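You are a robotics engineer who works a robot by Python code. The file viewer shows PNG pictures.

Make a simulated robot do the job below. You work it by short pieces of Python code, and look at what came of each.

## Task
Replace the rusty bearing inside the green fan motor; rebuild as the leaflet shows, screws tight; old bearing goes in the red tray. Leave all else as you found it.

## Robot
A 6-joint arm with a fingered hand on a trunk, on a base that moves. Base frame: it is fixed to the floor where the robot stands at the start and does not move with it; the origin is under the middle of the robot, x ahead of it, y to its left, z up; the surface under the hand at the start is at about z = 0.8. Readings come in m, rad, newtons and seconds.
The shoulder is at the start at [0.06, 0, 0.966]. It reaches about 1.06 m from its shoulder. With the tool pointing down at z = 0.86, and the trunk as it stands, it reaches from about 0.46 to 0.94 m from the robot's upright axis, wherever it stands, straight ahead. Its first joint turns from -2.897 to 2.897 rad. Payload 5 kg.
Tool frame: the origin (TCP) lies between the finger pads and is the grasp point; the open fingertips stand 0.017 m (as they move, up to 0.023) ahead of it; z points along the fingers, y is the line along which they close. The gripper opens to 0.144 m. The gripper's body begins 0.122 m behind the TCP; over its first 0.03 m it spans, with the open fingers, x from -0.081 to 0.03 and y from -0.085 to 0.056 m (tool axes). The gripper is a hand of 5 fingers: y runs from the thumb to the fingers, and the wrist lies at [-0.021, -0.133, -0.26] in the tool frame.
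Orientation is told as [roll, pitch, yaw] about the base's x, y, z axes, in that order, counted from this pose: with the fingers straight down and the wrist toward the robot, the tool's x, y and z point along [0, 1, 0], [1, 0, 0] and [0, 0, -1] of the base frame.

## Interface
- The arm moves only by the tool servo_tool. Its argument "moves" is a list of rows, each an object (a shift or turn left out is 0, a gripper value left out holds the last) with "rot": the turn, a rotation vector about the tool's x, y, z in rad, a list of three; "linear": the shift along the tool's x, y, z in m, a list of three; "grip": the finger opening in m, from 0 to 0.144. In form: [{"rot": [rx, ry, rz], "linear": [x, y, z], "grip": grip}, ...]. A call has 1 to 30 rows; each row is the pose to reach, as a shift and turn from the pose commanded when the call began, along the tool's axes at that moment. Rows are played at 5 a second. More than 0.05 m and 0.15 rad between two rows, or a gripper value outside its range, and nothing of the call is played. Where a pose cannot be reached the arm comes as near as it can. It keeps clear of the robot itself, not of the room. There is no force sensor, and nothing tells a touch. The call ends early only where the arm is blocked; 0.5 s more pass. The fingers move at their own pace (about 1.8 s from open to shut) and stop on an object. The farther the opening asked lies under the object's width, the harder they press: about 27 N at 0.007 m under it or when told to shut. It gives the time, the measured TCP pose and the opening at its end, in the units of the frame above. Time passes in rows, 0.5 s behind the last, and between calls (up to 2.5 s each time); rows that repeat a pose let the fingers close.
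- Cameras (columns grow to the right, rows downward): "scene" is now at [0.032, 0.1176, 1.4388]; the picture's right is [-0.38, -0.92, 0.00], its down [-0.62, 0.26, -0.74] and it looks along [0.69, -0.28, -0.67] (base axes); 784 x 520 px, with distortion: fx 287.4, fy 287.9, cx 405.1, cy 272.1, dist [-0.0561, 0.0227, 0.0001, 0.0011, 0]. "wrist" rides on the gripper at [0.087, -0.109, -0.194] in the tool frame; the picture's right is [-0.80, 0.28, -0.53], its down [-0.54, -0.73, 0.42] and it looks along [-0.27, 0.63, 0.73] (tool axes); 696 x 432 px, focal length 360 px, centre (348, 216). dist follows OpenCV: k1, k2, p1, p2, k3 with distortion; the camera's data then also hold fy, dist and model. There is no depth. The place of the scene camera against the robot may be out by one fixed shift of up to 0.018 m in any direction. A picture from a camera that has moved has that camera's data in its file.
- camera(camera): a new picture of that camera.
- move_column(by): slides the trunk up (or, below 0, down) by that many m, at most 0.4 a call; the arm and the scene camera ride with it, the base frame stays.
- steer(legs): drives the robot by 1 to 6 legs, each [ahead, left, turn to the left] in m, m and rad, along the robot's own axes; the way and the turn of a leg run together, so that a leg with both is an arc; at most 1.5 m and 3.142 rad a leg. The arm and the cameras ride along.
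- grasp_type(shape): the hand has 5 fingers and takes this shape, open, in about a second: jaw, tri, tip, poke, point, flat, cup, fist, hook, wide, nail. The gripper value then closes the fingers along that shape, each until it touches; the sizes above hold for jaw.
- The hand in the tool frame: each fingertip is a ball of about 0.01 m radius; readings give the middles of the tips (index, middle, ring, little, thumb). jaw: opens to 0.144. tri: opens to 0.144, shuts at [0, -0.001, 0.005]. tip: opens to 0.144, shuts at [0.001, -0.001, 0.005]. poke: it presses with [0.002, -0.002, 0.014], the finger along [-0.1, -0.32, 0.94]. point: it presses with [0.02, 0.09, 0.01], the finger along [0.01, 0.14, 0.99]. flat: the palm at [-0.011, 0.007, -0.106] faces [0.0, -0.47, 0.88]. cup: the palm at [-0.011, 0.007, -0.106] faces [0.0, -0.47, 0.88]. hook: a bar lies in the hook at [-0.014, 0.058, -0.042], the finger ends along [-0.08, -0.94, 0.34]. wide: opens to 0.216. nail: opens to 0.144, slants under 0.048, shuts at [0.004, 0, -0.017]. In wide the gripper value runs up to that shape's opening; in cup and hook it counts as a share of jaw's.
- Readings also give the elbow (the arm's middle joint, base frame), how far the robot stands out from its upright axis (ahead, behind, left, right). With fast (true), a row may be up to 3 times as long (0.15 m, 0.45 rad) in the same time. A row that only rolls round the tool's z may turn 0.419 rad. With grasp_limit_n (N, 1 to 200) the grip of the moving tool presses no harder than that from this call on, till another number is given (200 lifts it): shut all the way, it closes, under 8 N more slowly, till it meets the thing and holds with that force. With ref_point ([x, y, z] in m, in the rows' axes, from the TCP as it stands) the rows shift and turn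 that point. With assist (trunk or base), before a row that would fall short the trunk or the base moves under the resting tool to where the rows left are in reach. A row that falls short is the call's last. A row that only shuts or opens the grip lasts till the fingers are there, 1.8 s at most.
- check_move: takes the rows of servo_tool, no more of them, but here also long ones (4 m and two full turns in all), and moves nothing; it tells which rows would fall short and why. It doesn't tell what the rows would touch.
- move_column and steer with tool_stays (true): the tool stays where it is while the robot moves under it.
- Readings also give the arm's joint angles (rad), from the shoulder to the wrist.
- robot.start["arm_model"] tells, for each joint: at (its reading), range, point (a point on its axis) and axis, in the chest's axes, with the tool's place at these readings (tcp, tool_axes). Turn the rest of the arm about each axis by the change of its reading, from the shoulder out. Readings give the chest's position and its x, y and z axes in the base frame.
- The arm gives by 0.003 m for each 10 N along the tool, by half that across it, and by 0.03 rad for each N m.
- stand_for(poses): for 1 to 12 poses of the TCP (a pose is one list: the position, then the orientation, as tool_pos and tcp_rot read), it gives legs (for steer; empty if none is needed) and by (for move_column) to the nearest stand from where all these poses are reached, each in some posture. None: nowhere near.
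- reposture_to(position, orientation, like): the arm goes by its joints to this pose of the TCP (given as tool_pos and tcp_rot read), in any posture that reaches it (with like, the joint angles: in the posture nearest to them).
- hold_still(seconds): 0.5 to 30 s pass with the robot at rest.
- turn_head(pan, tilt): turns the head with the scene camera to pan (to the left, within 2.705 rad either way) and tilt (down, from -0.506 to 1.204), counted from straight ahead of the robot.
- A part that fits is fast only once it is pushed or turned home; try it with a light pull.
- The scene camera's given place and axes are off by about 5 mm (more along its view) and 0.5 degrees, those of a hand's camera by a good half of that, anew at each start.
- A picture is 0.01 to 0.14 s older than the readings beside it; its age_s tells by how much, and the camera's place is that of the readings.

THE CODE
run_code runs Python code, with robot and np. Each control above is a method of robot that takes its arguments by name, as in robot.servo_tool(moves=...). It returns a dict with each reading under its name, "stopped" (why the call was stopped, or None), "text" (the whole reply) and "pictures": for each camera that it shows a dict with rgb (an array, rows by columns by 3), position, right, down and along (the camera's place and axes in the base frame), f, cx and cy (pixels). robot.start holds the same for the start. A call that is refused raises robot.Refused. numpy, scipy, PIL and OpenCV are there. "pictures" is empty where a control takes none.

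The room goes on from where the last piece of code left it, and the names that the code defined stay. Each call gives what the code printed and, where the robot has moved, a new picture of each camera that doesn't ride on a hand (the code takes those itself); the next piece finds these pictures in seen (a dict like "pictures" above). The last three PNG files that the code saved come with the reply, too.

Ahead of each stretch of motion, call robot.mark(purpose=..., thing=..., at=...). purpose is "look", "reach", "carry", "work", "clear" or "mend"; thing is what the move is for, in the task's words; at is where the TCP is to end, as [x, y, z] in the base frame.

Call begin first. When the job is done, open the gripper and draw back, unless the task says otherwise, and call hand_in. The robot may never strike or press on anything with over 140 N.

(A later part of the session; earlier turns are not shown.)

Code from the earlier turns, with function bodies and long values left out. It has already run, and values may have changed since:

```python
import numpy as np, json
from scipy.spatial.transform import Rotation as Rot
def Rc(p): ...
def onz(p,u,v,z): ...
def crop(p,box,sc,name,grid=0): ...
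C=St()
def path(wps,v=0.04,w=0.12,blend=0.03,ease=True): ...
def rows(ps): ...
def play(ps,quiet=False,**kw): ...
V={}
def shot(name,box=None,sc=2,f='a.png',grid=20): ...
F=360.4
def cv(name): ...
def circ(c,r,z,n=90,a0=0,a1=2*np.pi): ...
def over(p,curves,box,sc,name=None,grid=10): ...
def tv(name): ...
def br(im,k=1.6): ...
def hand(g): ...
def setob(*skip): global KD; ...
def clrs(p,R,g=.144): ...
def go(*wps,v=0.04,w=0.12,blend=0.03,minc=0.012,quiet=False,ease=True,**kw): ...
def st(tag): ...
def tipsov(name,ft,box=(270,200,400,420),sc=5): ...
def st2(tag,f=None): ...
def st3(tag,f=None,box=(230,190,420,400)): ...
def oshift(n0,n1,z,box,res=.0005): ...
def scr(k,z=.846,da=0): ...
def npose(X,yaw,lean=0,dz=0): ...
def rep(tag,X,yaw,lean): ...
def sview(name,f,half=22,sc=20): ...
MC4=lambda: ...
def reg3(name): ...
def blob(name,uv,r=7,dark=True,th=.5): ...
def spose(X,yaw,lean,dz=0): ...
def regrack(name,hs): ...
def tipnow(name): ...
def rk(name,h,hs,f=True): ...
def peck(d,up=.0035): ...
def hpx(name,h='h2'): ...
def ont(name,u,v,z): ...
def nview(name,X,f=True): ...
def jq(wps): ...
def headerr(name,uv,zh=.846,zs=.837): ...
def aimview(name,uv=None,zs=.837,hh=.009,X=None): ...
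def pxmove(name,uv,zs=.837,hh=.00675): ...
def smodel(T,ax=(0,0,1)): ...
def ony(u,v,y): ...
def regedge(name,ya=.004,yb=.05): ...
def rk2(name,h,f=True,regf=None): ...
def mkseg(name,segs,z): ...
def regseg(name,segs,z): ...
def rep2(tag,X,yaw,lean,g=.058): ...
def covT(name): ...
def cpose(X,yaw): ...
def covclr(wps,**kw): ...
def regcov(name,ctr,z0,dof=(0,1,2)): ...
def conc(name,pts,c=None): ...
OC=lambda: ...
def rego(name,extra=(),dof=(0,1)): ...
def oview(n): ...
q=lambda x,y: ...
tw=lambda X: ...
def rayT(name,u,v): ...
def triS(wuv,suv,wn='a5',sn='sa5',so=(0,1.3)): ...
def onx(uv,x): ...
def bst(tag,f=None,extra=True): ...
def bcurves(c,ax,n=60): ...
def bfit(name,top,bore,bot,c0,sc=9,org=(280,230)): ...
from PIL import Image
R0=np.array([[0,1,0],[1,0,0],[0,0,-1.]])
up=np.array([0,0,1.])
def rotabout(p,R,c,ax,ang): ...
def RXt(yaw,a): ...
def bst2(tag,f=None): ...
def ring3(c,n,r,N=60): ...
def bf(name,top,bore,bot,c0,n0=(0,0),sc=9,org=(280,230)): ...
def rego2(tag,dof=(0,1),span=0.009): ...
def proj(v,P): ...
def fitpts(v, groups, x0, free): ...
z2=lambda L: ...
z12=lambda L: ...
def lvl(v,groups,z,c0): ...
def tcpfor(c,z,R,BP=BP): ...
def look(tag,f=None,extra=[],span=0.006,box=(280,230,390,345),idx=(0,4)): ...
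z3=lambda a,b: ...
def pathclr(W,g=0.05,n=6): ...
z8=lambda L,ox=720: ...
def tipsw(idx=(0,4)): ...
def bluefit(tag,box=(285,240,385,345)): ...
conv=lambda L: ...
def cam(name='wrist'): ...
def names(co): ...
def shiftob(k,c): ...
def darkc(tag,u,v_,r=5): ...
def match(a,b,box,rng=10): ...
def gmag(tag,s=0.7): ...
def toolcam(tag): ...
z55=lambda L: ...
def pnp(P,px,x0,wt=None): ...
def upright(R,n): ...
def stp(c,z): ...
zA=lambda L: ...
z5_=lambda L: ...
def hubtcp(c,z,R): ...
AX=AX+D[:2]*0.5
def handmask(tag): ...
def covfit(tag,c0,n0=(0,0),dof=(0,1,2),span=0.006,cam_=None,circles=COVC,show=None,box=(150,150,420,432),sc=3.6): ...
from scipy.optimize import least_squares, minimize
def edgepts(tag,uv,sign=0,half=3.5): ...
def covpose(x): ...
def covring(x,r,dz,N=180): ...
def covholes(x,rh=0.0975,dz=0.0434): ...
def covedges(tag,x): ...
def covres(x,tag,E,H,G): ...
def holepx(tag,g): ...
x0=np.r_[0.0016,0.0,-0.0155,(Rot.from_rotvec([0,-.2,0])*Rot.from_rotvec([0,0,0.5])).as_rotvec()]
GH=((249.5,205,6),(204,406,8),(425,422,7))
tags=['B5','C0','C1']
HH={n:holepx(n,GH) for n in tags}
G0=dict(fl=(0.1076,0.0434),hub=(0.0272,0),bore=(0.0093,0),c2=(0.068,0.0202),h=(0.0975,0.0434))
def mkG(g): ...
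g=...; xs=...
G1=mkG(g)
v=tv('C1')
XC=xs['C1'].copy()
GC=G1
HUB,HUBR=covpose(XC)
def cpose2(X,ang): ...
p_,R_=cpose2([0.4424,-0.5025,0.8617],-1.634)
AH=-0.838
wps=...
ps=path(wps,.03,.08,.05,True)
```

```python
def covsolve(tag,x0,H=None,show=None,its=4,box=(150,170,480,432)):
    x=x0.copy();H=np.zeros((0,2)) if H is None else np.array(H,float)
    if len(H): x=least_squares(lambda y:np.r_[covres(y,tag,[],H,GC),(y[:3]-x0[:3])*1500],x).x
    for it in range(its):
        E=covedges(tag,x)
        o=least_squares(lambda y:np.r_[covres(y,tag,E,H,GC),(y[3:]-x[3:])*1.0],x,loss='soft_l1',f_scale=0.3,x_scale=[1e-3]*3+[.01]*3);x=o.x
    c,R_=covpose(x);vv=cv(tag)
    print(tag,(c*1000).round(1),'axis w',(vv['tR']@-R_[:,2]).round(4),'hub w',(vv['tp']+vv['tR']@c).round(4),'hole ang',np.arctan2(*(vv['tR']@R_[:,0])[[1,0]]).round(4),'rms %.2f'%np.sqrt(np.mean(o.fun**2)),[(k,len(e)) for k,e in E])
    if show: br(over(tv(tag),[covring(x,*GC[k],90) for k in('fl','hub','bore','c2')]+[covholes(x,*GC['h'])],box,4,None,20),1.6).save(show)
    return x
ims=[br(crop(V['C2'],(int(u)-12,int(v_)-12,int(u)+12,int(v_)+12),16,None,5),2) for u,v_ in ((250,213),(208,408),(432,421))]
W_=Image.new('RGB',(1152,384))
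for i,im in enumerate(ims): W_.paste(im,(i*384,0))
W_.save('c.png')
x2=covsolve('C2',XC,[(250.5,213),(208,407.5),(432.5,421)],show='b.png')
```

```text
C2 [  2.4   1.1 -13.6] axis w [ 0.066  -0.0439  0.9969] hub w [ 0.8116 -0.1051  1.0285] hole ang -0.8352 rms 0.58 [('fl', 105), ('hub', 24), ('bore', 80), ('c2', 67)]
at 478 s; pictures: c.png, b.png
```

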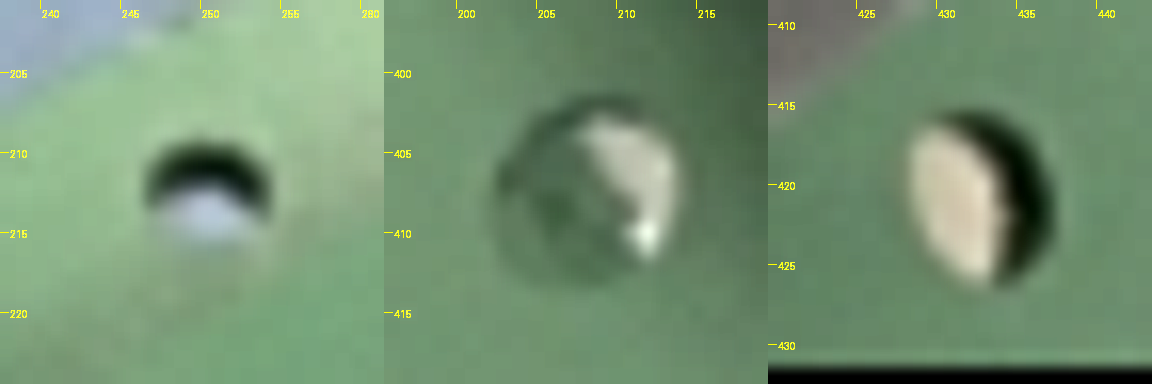

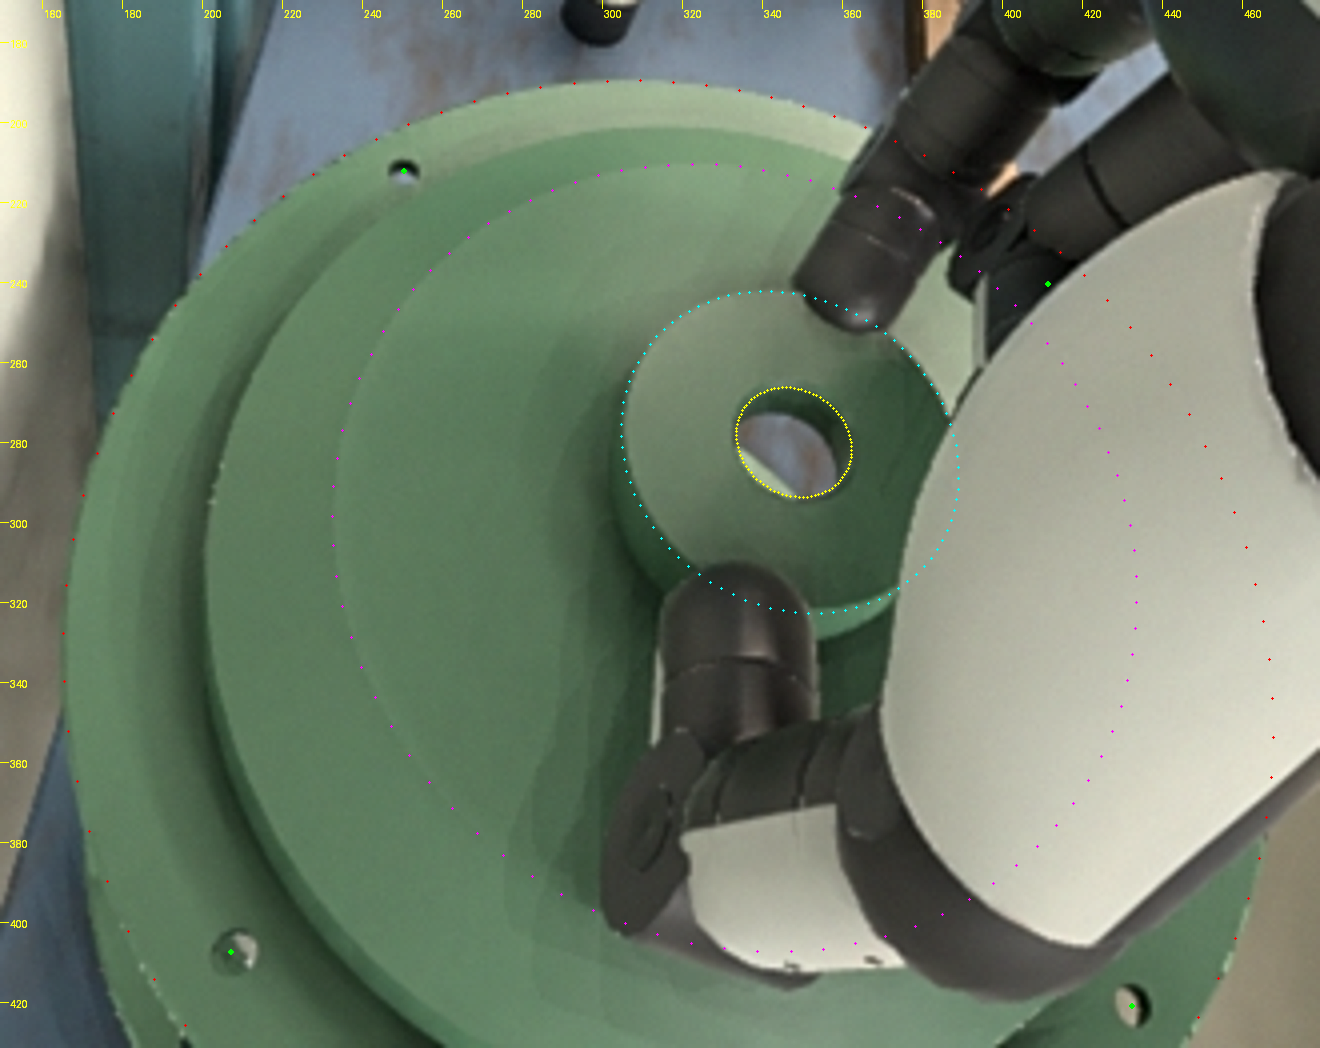

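```python
_ce=covedges
def covedges(tag,x):
    E=_ce(tag,x);out=[]
    for k,e in E:
        if k=='fl': e=e[~((e[:,0]<300)&(e[:,1]>FLMAX))]
        out.append((k,e))
    return out
FLMAX=350
x2=covsolve('C2',x2,[(250.4,212.5),(207.9,407.3),(432.8,420.8)])
v=cv('C2'); c,R_=covpose(x2)
bh=np.array([np.r_[AX+0.0975*np.array([np.cos(a),np.sin(a)]),0.832] for a in AH+np.arange(4)*np.pi/2])
print(proj(v,bh).round(1))
toW=lambda P:P@v['tR'].T+v['tp']
cur=[circ(AX,0.1076,0.832,240),bh,toW(covring(x2,*GC['fl'],240)),toW(covring(x2,*GC['bore'],40))]
a=br(over(v,cur,(160,350,240,432),8,None,10),2);b=br(over(v,cur,(310,245,390,327),8,None,10),2)
W_=Image.new('RGB',(1280,656));W_.paste(a,(0,0));W_.paste(b,(640,0));W_.save('b.png')
```

```text
C2 [  2.4   1.2 -13.4] axis w [ 0.0683 -0.043   0.9967] hub w [ 0.8116 -0.1052  1.0283] hole ang -0.8339 rms 0.48 [('fl', 89), ('hub', 24), ('bore', 80), ('c2', 67)]
[[231.5 284.4]
 [198.5 428.9]
 [345.2 437.4]
 [348.6 303.5]]
at 478 s; pictures: b.png
```

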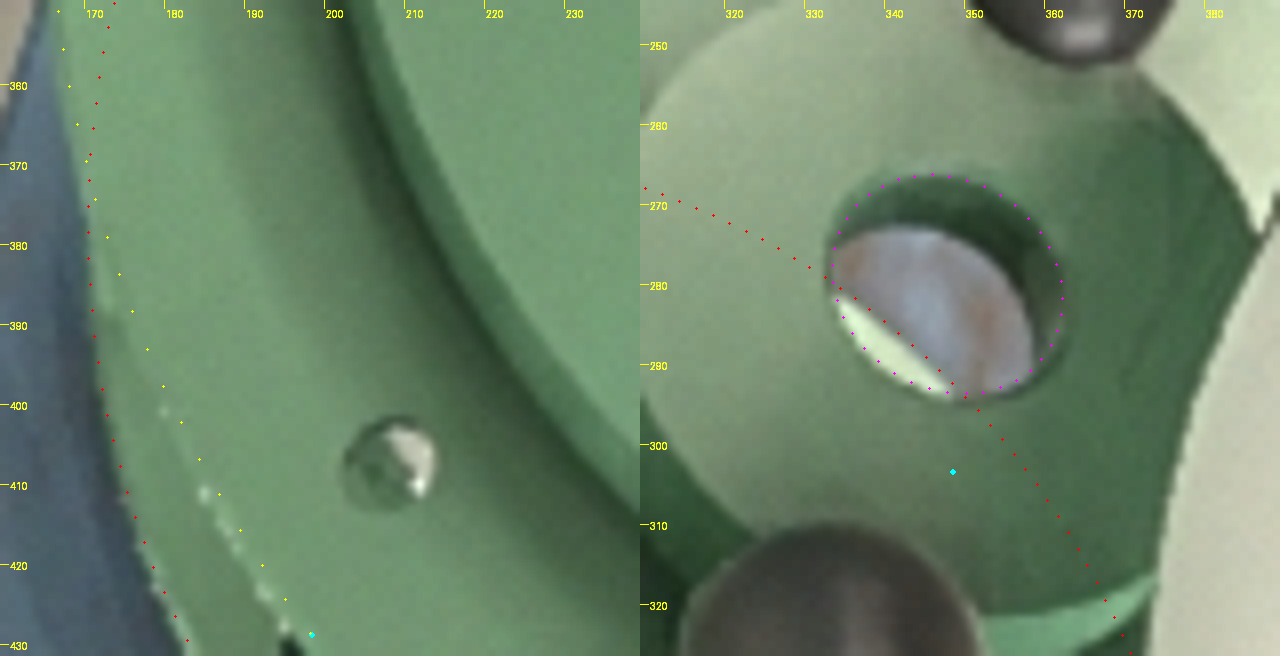

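```python
v=cv('C2')
uv=proj(v,circ(AX,0.1076,0.832,720)); e,s,n=edgepts('C2',uv,half=2.5)
m=((uv[:,0]<190)&(uv[:,1]>393)&(uv[:,1]<429))|((uv[:,0]>337)&(uv[:,0]<346)&(uv[:,1]<300))
P=np.array([onz(v,a,b,0.832) for a,b in e[m]])
for r in (0.1067,0.1076):
    o=least_squares(lambda c:np.linalg.norm(P[:,:2]-c,axis=1)-r,AX); print(r,o.x,(o.x-AX)*1000,m.sum())
print(onz(v,196,431.5,0.832)[:2]-AX)
HUB,HUBR=covpose(x2)
p_,R_=cpose2([AX[0],AX[1],0.957],AH); print(p_,Rot.from_matrix(R_@R0.T).as_euler('xyz'))
for z in (1.0,0.957,0.88):
    p_,R_=cpose2([AX[0],AX[1],z],AH); print({k:round(x_,3) for k,x_ in clrs(p_,R_,0.05).items() if x_<0.08})
print(robot.check_move(moves=rows([(*cpose2([AX[0],AX[1],z],AH),0.031) for z in (1.0,0.957,0.92,0.88)]))['text'])
```

```text
0.1067 [ 0.8119 -0.1035] [ 1.811  -0.7376] 50
0.1076 [ 0.8094 -0.1007] [-0.6232  1.985 ] 50
[0.0741 0.0672]
[ 0.812  -0.1024  0.9434] [ 0.3056 -0.0198 -1.908 ]
{'wall': 0.078, 'shaft': 0.033}
{'wall': 0.078, 'shaft': 0.017}
{'wall': 0.078, 'shaft': 0.015, 'stator': 0.077, 'rotor': 0.024}
every row is in reach
fingertips at the last pose, as now bent (base frame): [[0.799, -0.133, 0.881], [0.779, -0.086, 0.943], [0.756, -0.075, 0.945], [0.74, -0.067, 0.948], [0.82, -0.07, 0.883]]
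at 478 s; pictures: scene
```

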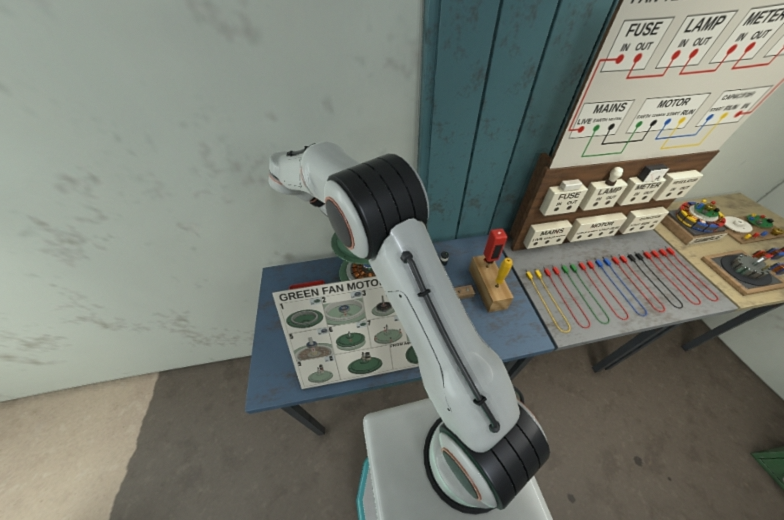

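```python
go((*cpose2([AX[0],AX[1],0.995],AH),0.031),(*cpose2([AX[0],AX[1],0.959],AH),0.031),v=0.014,w=0.035,blend=0.008)
shot('C3',f='a.png'); tipsw()
x3=covsolve('C3',x2,show='b.png')
```

```text
Traceback (most recent call last):
  File "code304", line 1, in <module>
    go((*cpose2([AX[0],AX[1],0.995],AH),0.031),(*cpose2([AX[0],AX[1],0.959],AH),0.031),v=0.014,w=0.035,blend=0.008)
    ~~^^^^^^^^^^^^^^^^^^^^^^^^^^^^^^^^^^^^^^^^^^^^^^^^^^^^^^^^^^^^^^^^^^^^^^^^^^^^^^^^^^^^^^^^^^^^^^^^^^^^^^^^^^^^^
  File "code63", line 4, in go
    if min(c.values())<minc: raise RuntimeError('clearance %s'%{k:round(v,3) for k,v in c.items()})
                             ^^^^^^^^^^^^^^^^^^^^^^^^^^^^^^^^^^^^^^^^^^^^^^^^^^^^^^^^^^^^^^^^^^^^^^
RuntimeError: clearance {'leaf': 0.104, 'red': 0.329, 'yel': 0.364, 'block': 0.337, 'wall': 0.066, 'shaft': 0.007, 'cap': 0.246, 'rack': 0.242, 'stator': 0.125, 'rotor': 0.094}
at 478 s; pictures: none, as the robot has not moved
```

```python
go((*cpose2([AX[0],AX[1],0.995],AH),0.031),(*cpose2([AX[0],AX[1],0.959],AH),0.031),v=0.014,w=0.035,blend=0.008,minc=0.0)
shot('C3',f='a.png'); tipsw()
x3=covsolve('C3',x2,show='b.png')
```

```text
t 479.7 pos [ 0.8119 -0.1039  0.9462] rot [0.302, -0.024, -1.903] w 0.0505 err mm [-0.1 -1.5  0.8] mrad [-2.8  4.8  4.9] 
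tips [[799.5, -134.5, 959.7], [820.2, -70.8, 961.1]] tool [[2.1, 33.3, -12.7], [1.9, -33.6, -15.9]]
C3 [  2.5   1.2 -13.5] axis w [ 0.0281 -0.009   0.9996] hub w [ 0.8101 -0.1048  0.9595] hole ang -0.8338 rms 0.66 [('fl', 89), ('hub', 24), ('bore', 80), ('c2', 67)]
at 480 s; pictures: scene, a.png, b.png
```

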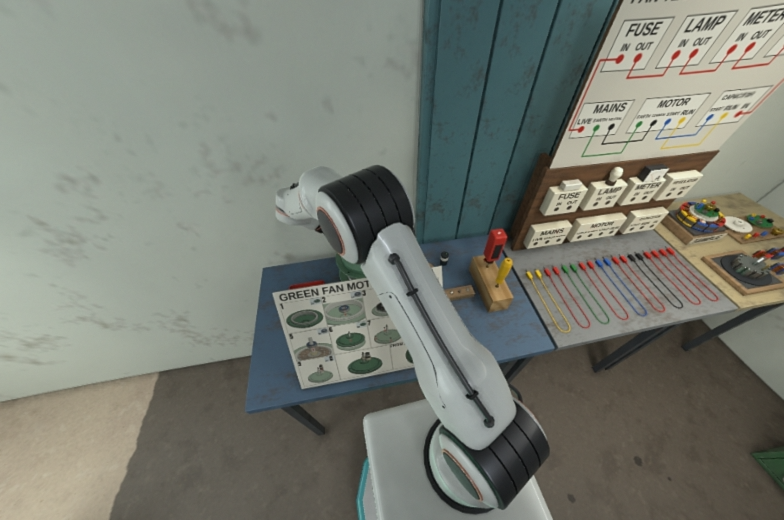

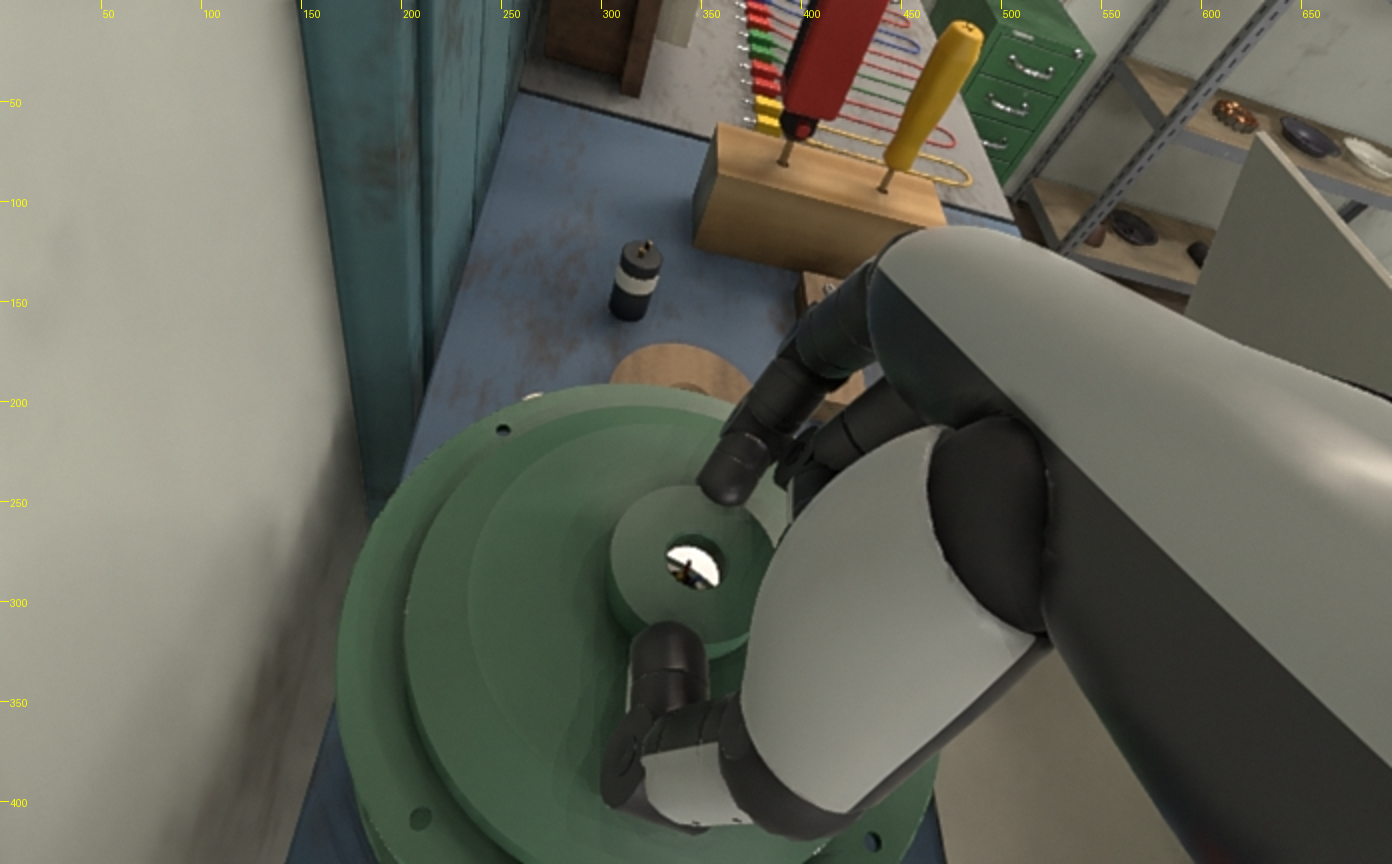

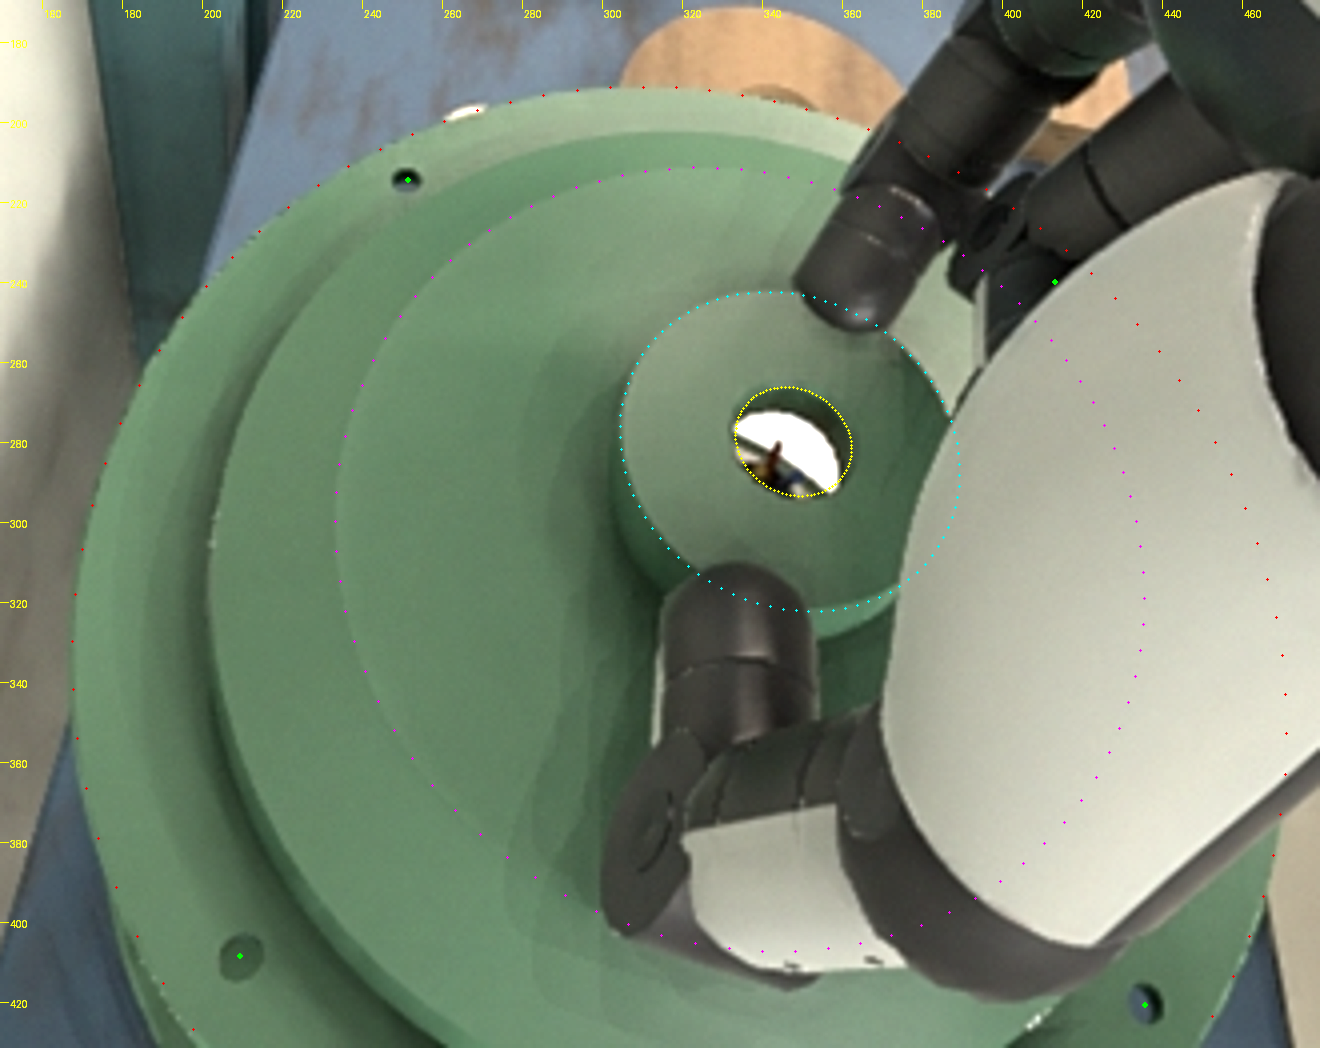

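```python
v=cv('C3'); toW=lambda P:P@v['tR'].T+v['tp']
cur=[circ(AX,0.0064,0.9429,40),circ(AX,0.0668,0.8445,300),toW(covring(x3,0.0064,0.9595-0.9429,40)),circ(AX,0.1076,0.832,240)]
a=br(over(v,cur,(320,255,375,310),12,None,10),1.3);b=br(crop(v,(320,255,375,310),12,None,10),1.3)
c_=br(over(v,cur,(160,377,215,432),12,None,10),2)
W_=Image.new('RGB',(1980,660));W_.paste(a,(0,0));W_.paste(b,(660,0));W_.paste(c_,(1320,0));W_.save('b.png')
print([k for k in V if k[0] in 'ABz'])
```

```text
['z0', 'z1', 'z2', 'z3', 'z4', 'z5', 'z6', 'z7', 'z8', 'z9', 'z10', 'z11', 'z12', 'A0', 'A1', 'A2', 'A3', 'A4', 'A5', 'A6', 'A7', 'A8', 'A9', 'B0', 'B1', 'B2', 'B3', 'B4', 'B5']
at 480 s; pictures: b.png
```

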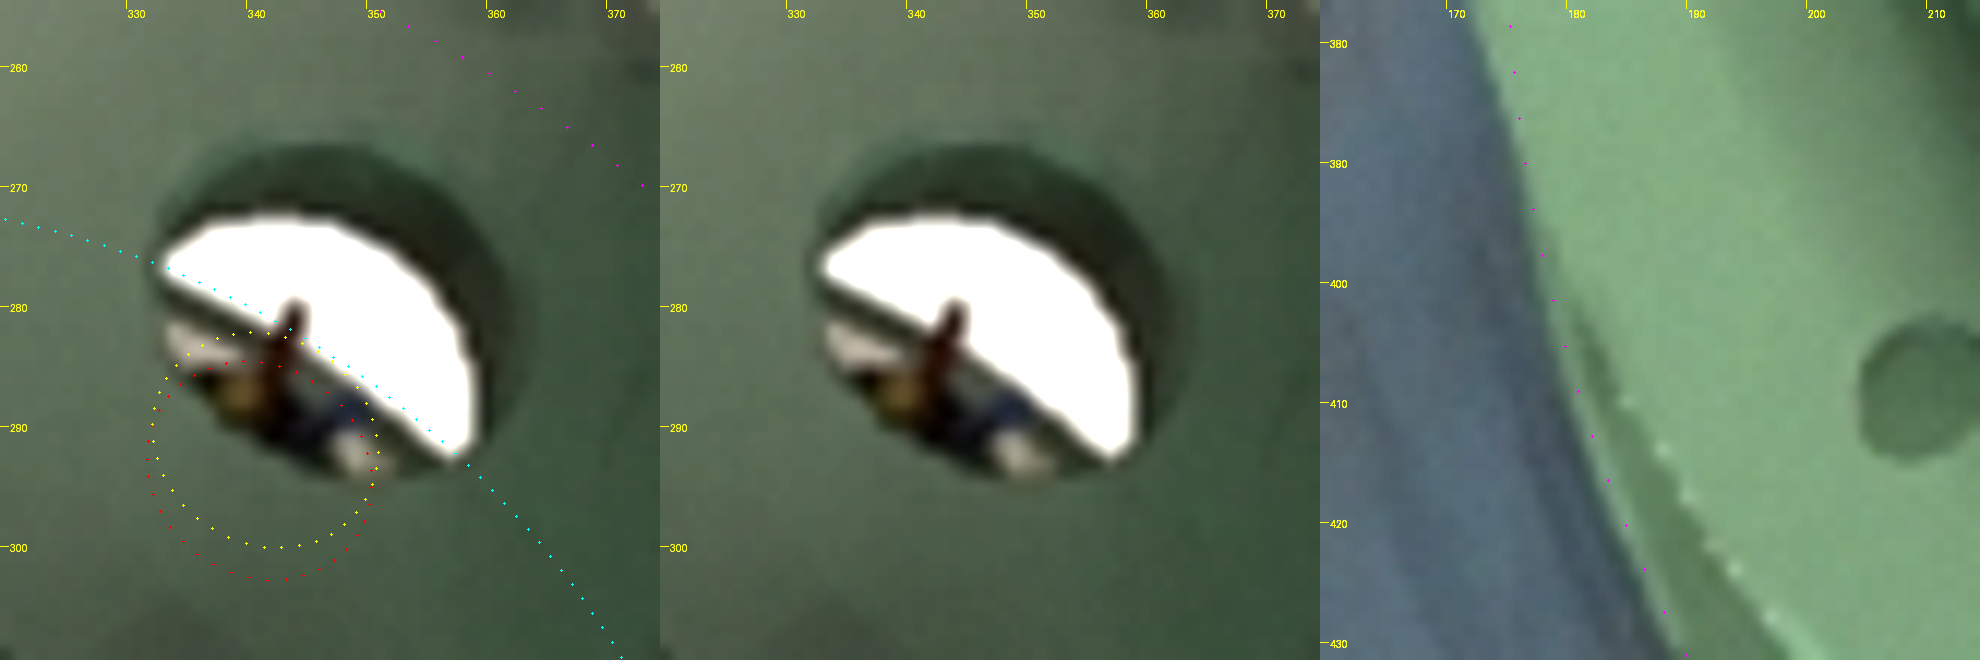

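```python
v=cv('C3')
uv=proj(v,circ(AX,0.1076,0.832,720)); e,s,n=edgepts('C3',uv,half=2.5)
m=((uv[:,0]<200)&(uv[:,1]>407)&(uv[:,1]<429))
P1=np.array([onz(v,a,b,0.832) for a,b in e[m]])
uv=proj(v,circ(AX,0.0668,0.8445,720)); e,s,n=edgepts('C3',uv,half=1.8)
m=(((uv[:,0]>335)&(uv[:,0]<341))|((uv[:,0]>347)&(uv[:,0]<355)))&(uv[:,1]<300)
P2=np.array([onz(v,a,b,0.8445) for a,b in e[m]])
print(len(P1),len(P2),np.linalg.norm(P1[:,:2]-AX,axis=1).mean(),np.linalg.norm(P2[:,:2]-AX,axis=1).mean(),(P1[:,:2]-AX).mean(0),(P2[:,:2]-AX).mean(0))
# reference: same radii measured in recent open-motor pictures
for t in ['A8','A9','B0','B1']:
    try:
        D,s_=rego2(t,span=0.005); print(t,V[t]['cp'].round(3),(AX+D[:2]).round(4),round(s_,1))
    except Exception as ex: print(t,ex)
```

```text
18 27 0.1081583649304924 0.06596855285277288 [0.0914 0.0576] [-0.033  -0.0566]
A8 [ 0.808 -0.104  0.956] [ 0.8092 -0.1023] -27.8
A9 [ 0.808 -0.102  0.94 ] [ 0.8105 -0.1025] -28.9
B0 [ 0.808 -0.102  0.919] [ 0.8101 -0.1028] -34.9
B1 [ 0.809 -0.102  0.921] [ 0.81   -0.1033] -35.5
at 480 s; pictures: none, as the robot has not moved
```

```python
HUB,HUBR=covpose(x3)
d=np.array([0.0004,0.0022,0]); p_=C.p+d
play([(p_-up*0.002,C.R,0.031),(p_-up*0.007,C.R,0.031),(p_-up*0.014,C.R,0.031),(p_-up*0.024,C.R,0.031),(p_-up*0.035,C.R,0.031),(p_-up*0.044,C.R,0.031)])
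shot('C4',f='a.png'); tipsw()
x4=covsolve('C4',x3)
v=cv('C4'); toW=lambda P:P@v['tR'].T+v['tp']
cur=[circ(AX,0.0064,0.9429,40),circ(AX,0.0084,0.899,40),toW(covring(x4,*GC['bore'],40)),circ(AX,0.1076,0.832,240)]
br(over(v,cur,(310,225,410,310),10,None,10),1.6).save('b.png')
```

```text
t 481.2 pos [ 0.812  -0.1008  0.9049] rot [0.302, -0.024, -1.903] w 0.0505 err mm [-0.4 -0.6  3.5] mrad [-2.8  4.8  4.9] 
tips [[799.6, -131.4, 918.4], [820.3, -67.7, 919.8]] tool [[2.1, 33.3, -12.7], [1.9, -33.6, -15.9]]
C4 [  3.    1.1 -14.2] axis w [ 0.0412 -0.0124  0.9991] hub w [ 0.81   -0.1017  0.9184] hole ang -0.8339 rms 0.85 [('fl', 87), ('hub', 23), ('bore', 77), ('c2', 64)]
at 481 s; pictures: scene, a.png, b.png
```

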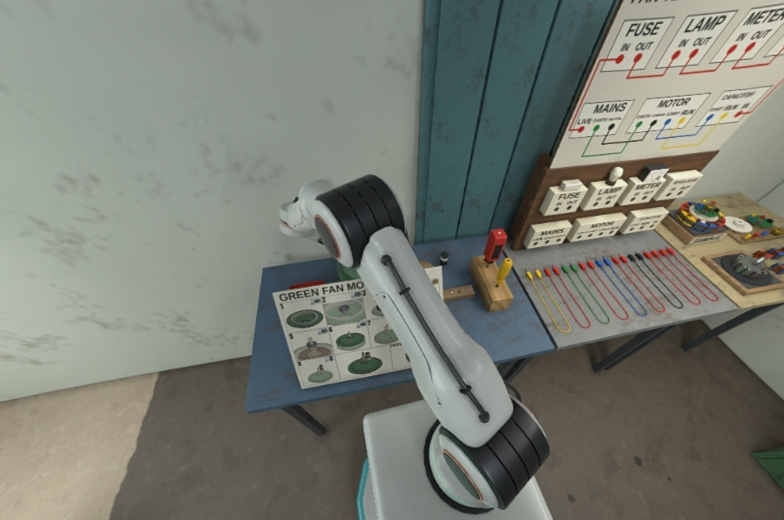

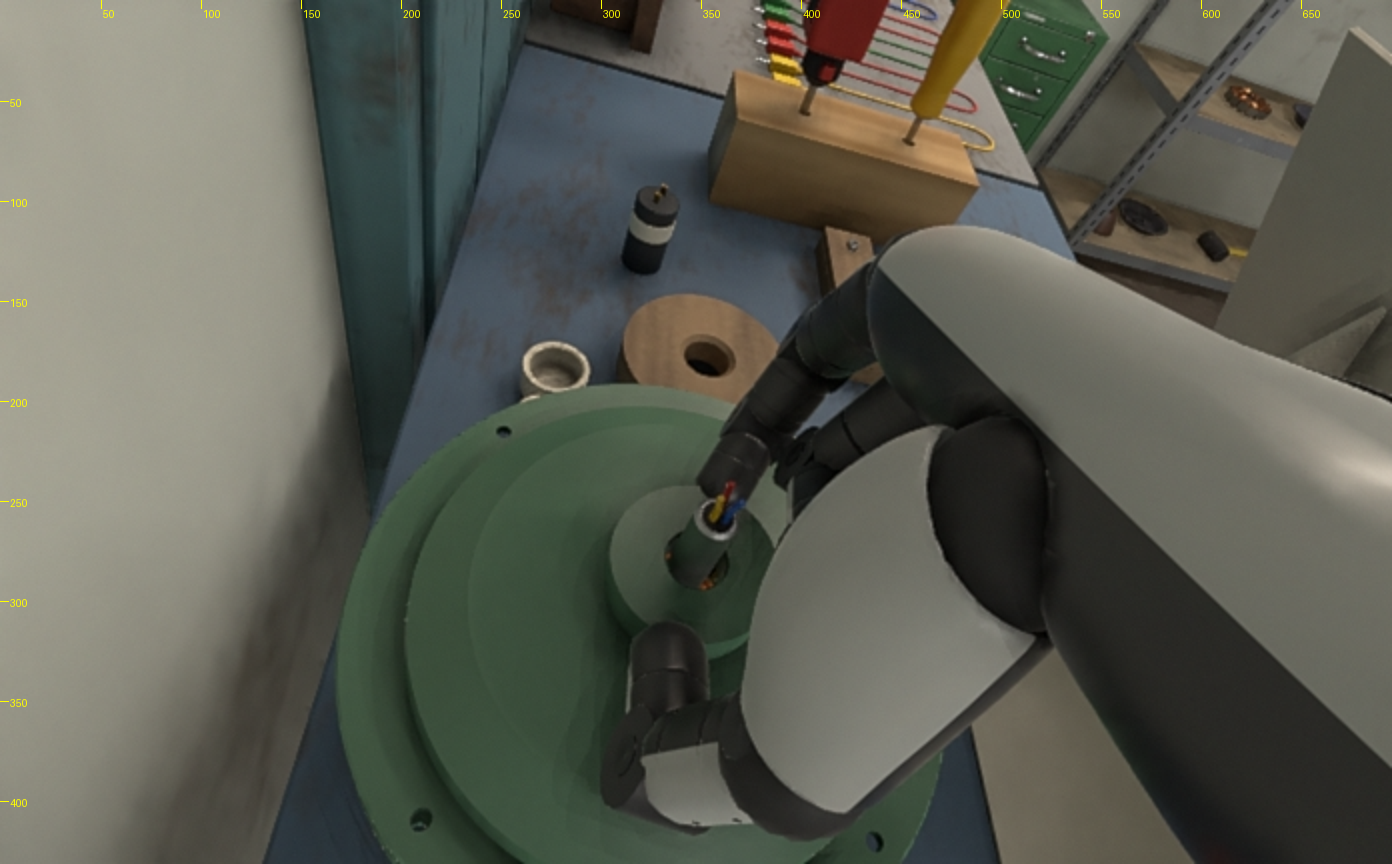

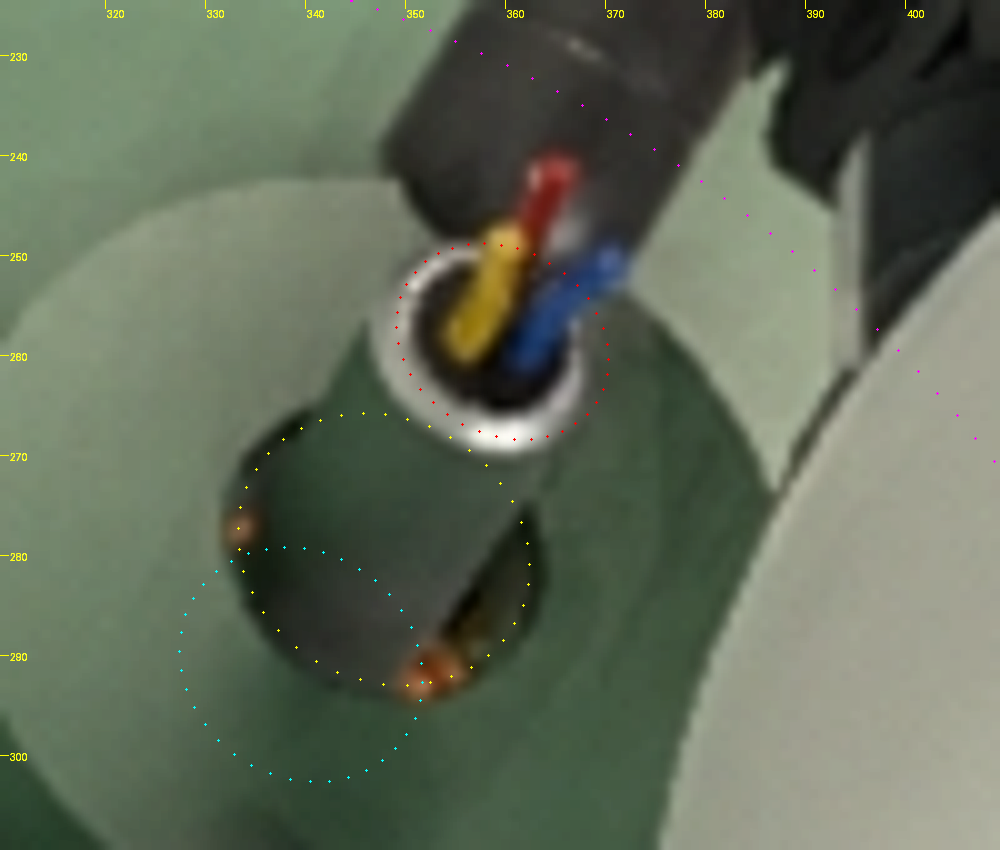

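```python
v=cv('C4'); toW=lambda P:P@v['tR'].T+v['tp']
uv=proj(v,circ(AX,0.0064,0.9429,60))+[-2.4,0.6]; e,s,n=edgepts('C4',uv,half=1.5)
m=(uv[:,1]>256)|(uv[:,0]<354)
P=np.array([onz(v,a,b,0.9429) for a,b in e[m]])
o=least_squares(lambda c:np.linalg.norm(P[:,:2]-c[:2],axis=1)-c[2],np.r_[AX,0.0064],loss='soft_l1',f_scale=0.0002); print('shaft top',o.x)
HH4=[darkc('C4',251.5,215.5,6),(210.3,409.8),darkc('C4',437,421,7)];print(HH4)
FLMAX=340
_ce2=covedges
def covedges(tag,x):
    out=[]
    for k,e in _ce2(tag,x):
        if k=='bore': e=e[((e[:,0]<340)&(e[:,1]<275))|((e[:,0]>357)&(e[:,1]>277))]
        if k=='fl': e=e[e[:,0]<400]
        out.append((k,e))
    return out
x4=covsolve('C4',x4,HH4,show='b.png')
br(crop(V['C4'],(195,395,225,425),20,None,5),2.5).save('c.png')
```

```text
shaft top [ 0.8116 -0.1016  0.0062]
[(251.46604726569808, 214.8489742470537), (210.3, 409.8), (438.8231797919762, 420.0965824665676)]
C4 [  3.1   1.1 -14.7] axis w [ 0.0413 -0.0161  0.999 ] hub w [ 0.81   -0.1018  0.919 ] hole ang -0.8291 rms 0.62 [('fl', 78), ('hub', 22), ('bore', 25), ('c2', 64)]
at 481 s; pictures: b.png, c.png
```

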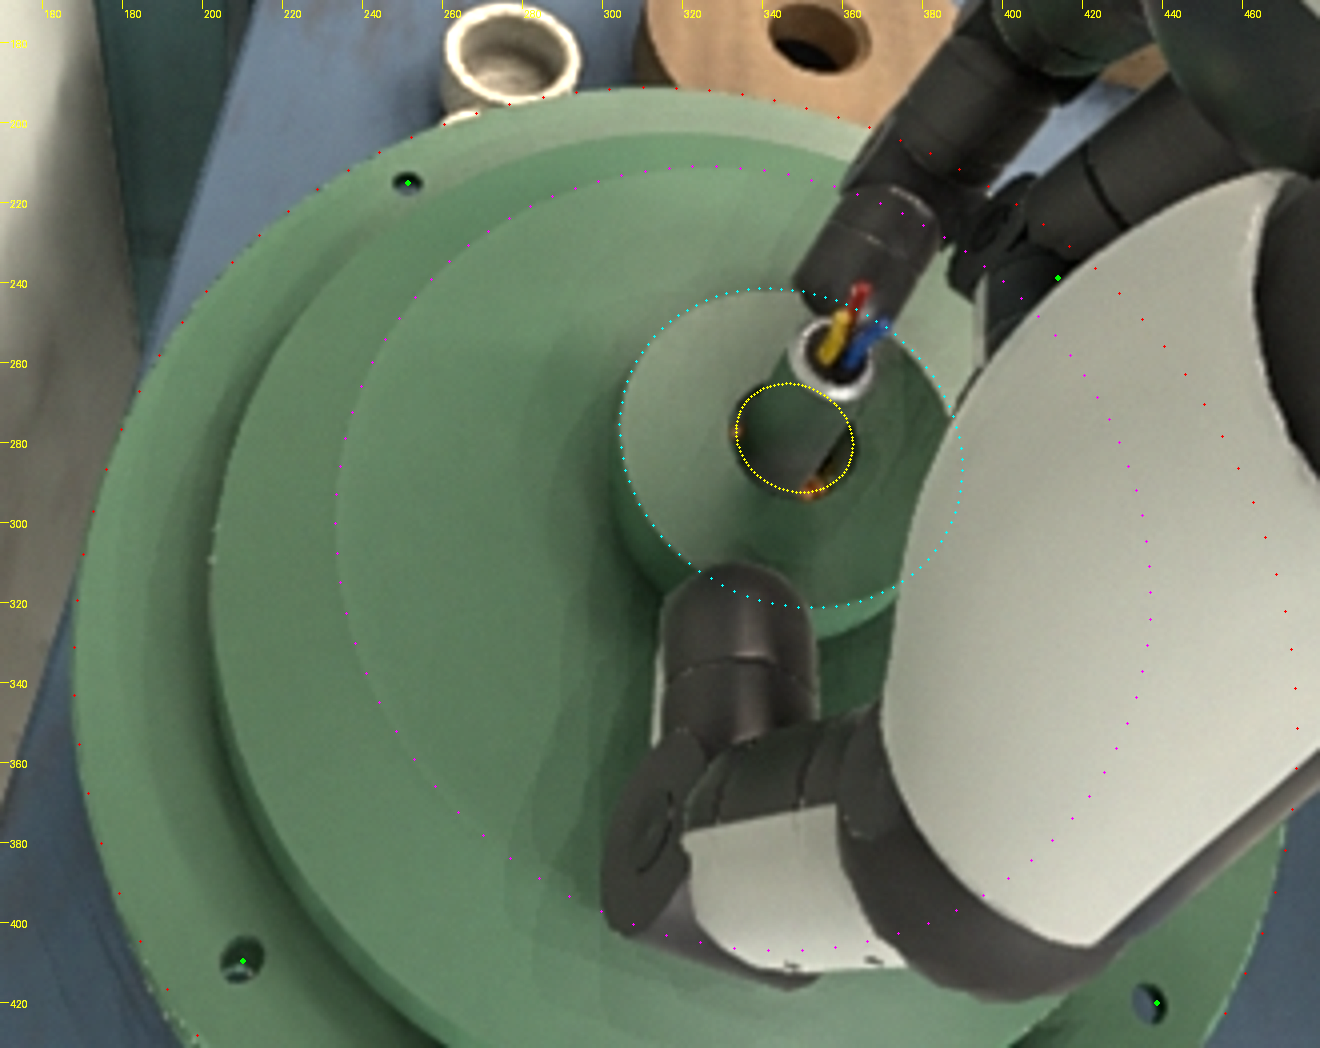

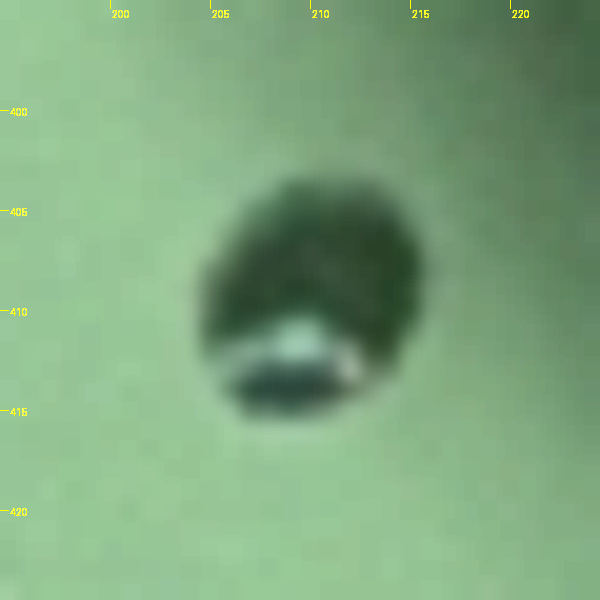

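```python
x4=covsolve('C4',x4,[(251.5,215),(210.1,409.5),(437,420.6)])
hub=C.p+C.R@x4[:3]
axv=np.cross([0.038,-0.013,1],[0,0,1]); ang=np.linalg.norm(axv)*0.85; Q=Rot.from_rotvec(axv/np.linalg.norm(axv)*ang).as_matrix()
R1=Q@C.R; p1=hub-R1@x4[:3]+[0.0015,-0.0003,0]
play([(p1-up*dz,R1,0.031) for dz in (0.002,0.005,0.009,0.013,0.017,0.021)])
shot('C5',f='a.png'); tipsw()
x5=covsolve('C5',x4)
v=cv('C5'); toW=lambda P:P@v['tR'].T+v['tp']
cur=[circ((0.8116,-0.1016),0.0064,0.9429,40),circ((0.8116,-0.1016),0.0084,0.899,40),toW(covring(x5,*GC['bore'],40))]
br(over(v,cur,(310,215,410,310),10,None,10),1.6).save('b.png')
```

```text
C4 [  2.6   1.1 -13.9] axis w [ 0.0342 -0.0106  0.9994] hub w [ 0.8098 -0.1017  0.918 ] hole ang -0.831 rms 0.67 [('fl', 78), ('hub', 23), ('bore', 26), ('c2', 64)]
t 482.7 pos [ 0.8136 -0.1013  0.8813] rot [0.338, -0.02, -1.907] w 0.0505 err mm [-0.7 -0.6  0.8] mrad [0.1 1.8 1.6] 
tips [[800.6, -131.8, 894.6], [821.5, -68.1, 896.3]] tool [[2.1, 33.3, -12.7], [1.9, -33.6, -15.9]]
C5 [  2.9   1.6 -13.1] axis w [ 0.0176 -0.0098  0.9998] hub w [ 0.8119 -0.1026  0.8947] hole ang -0.8337 rms 0.45 [('fl', 78), ('hub', 25), ('bore', 22), ('c2', 69)]
at 483 s; pictures: scene, a.png, b.png
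```

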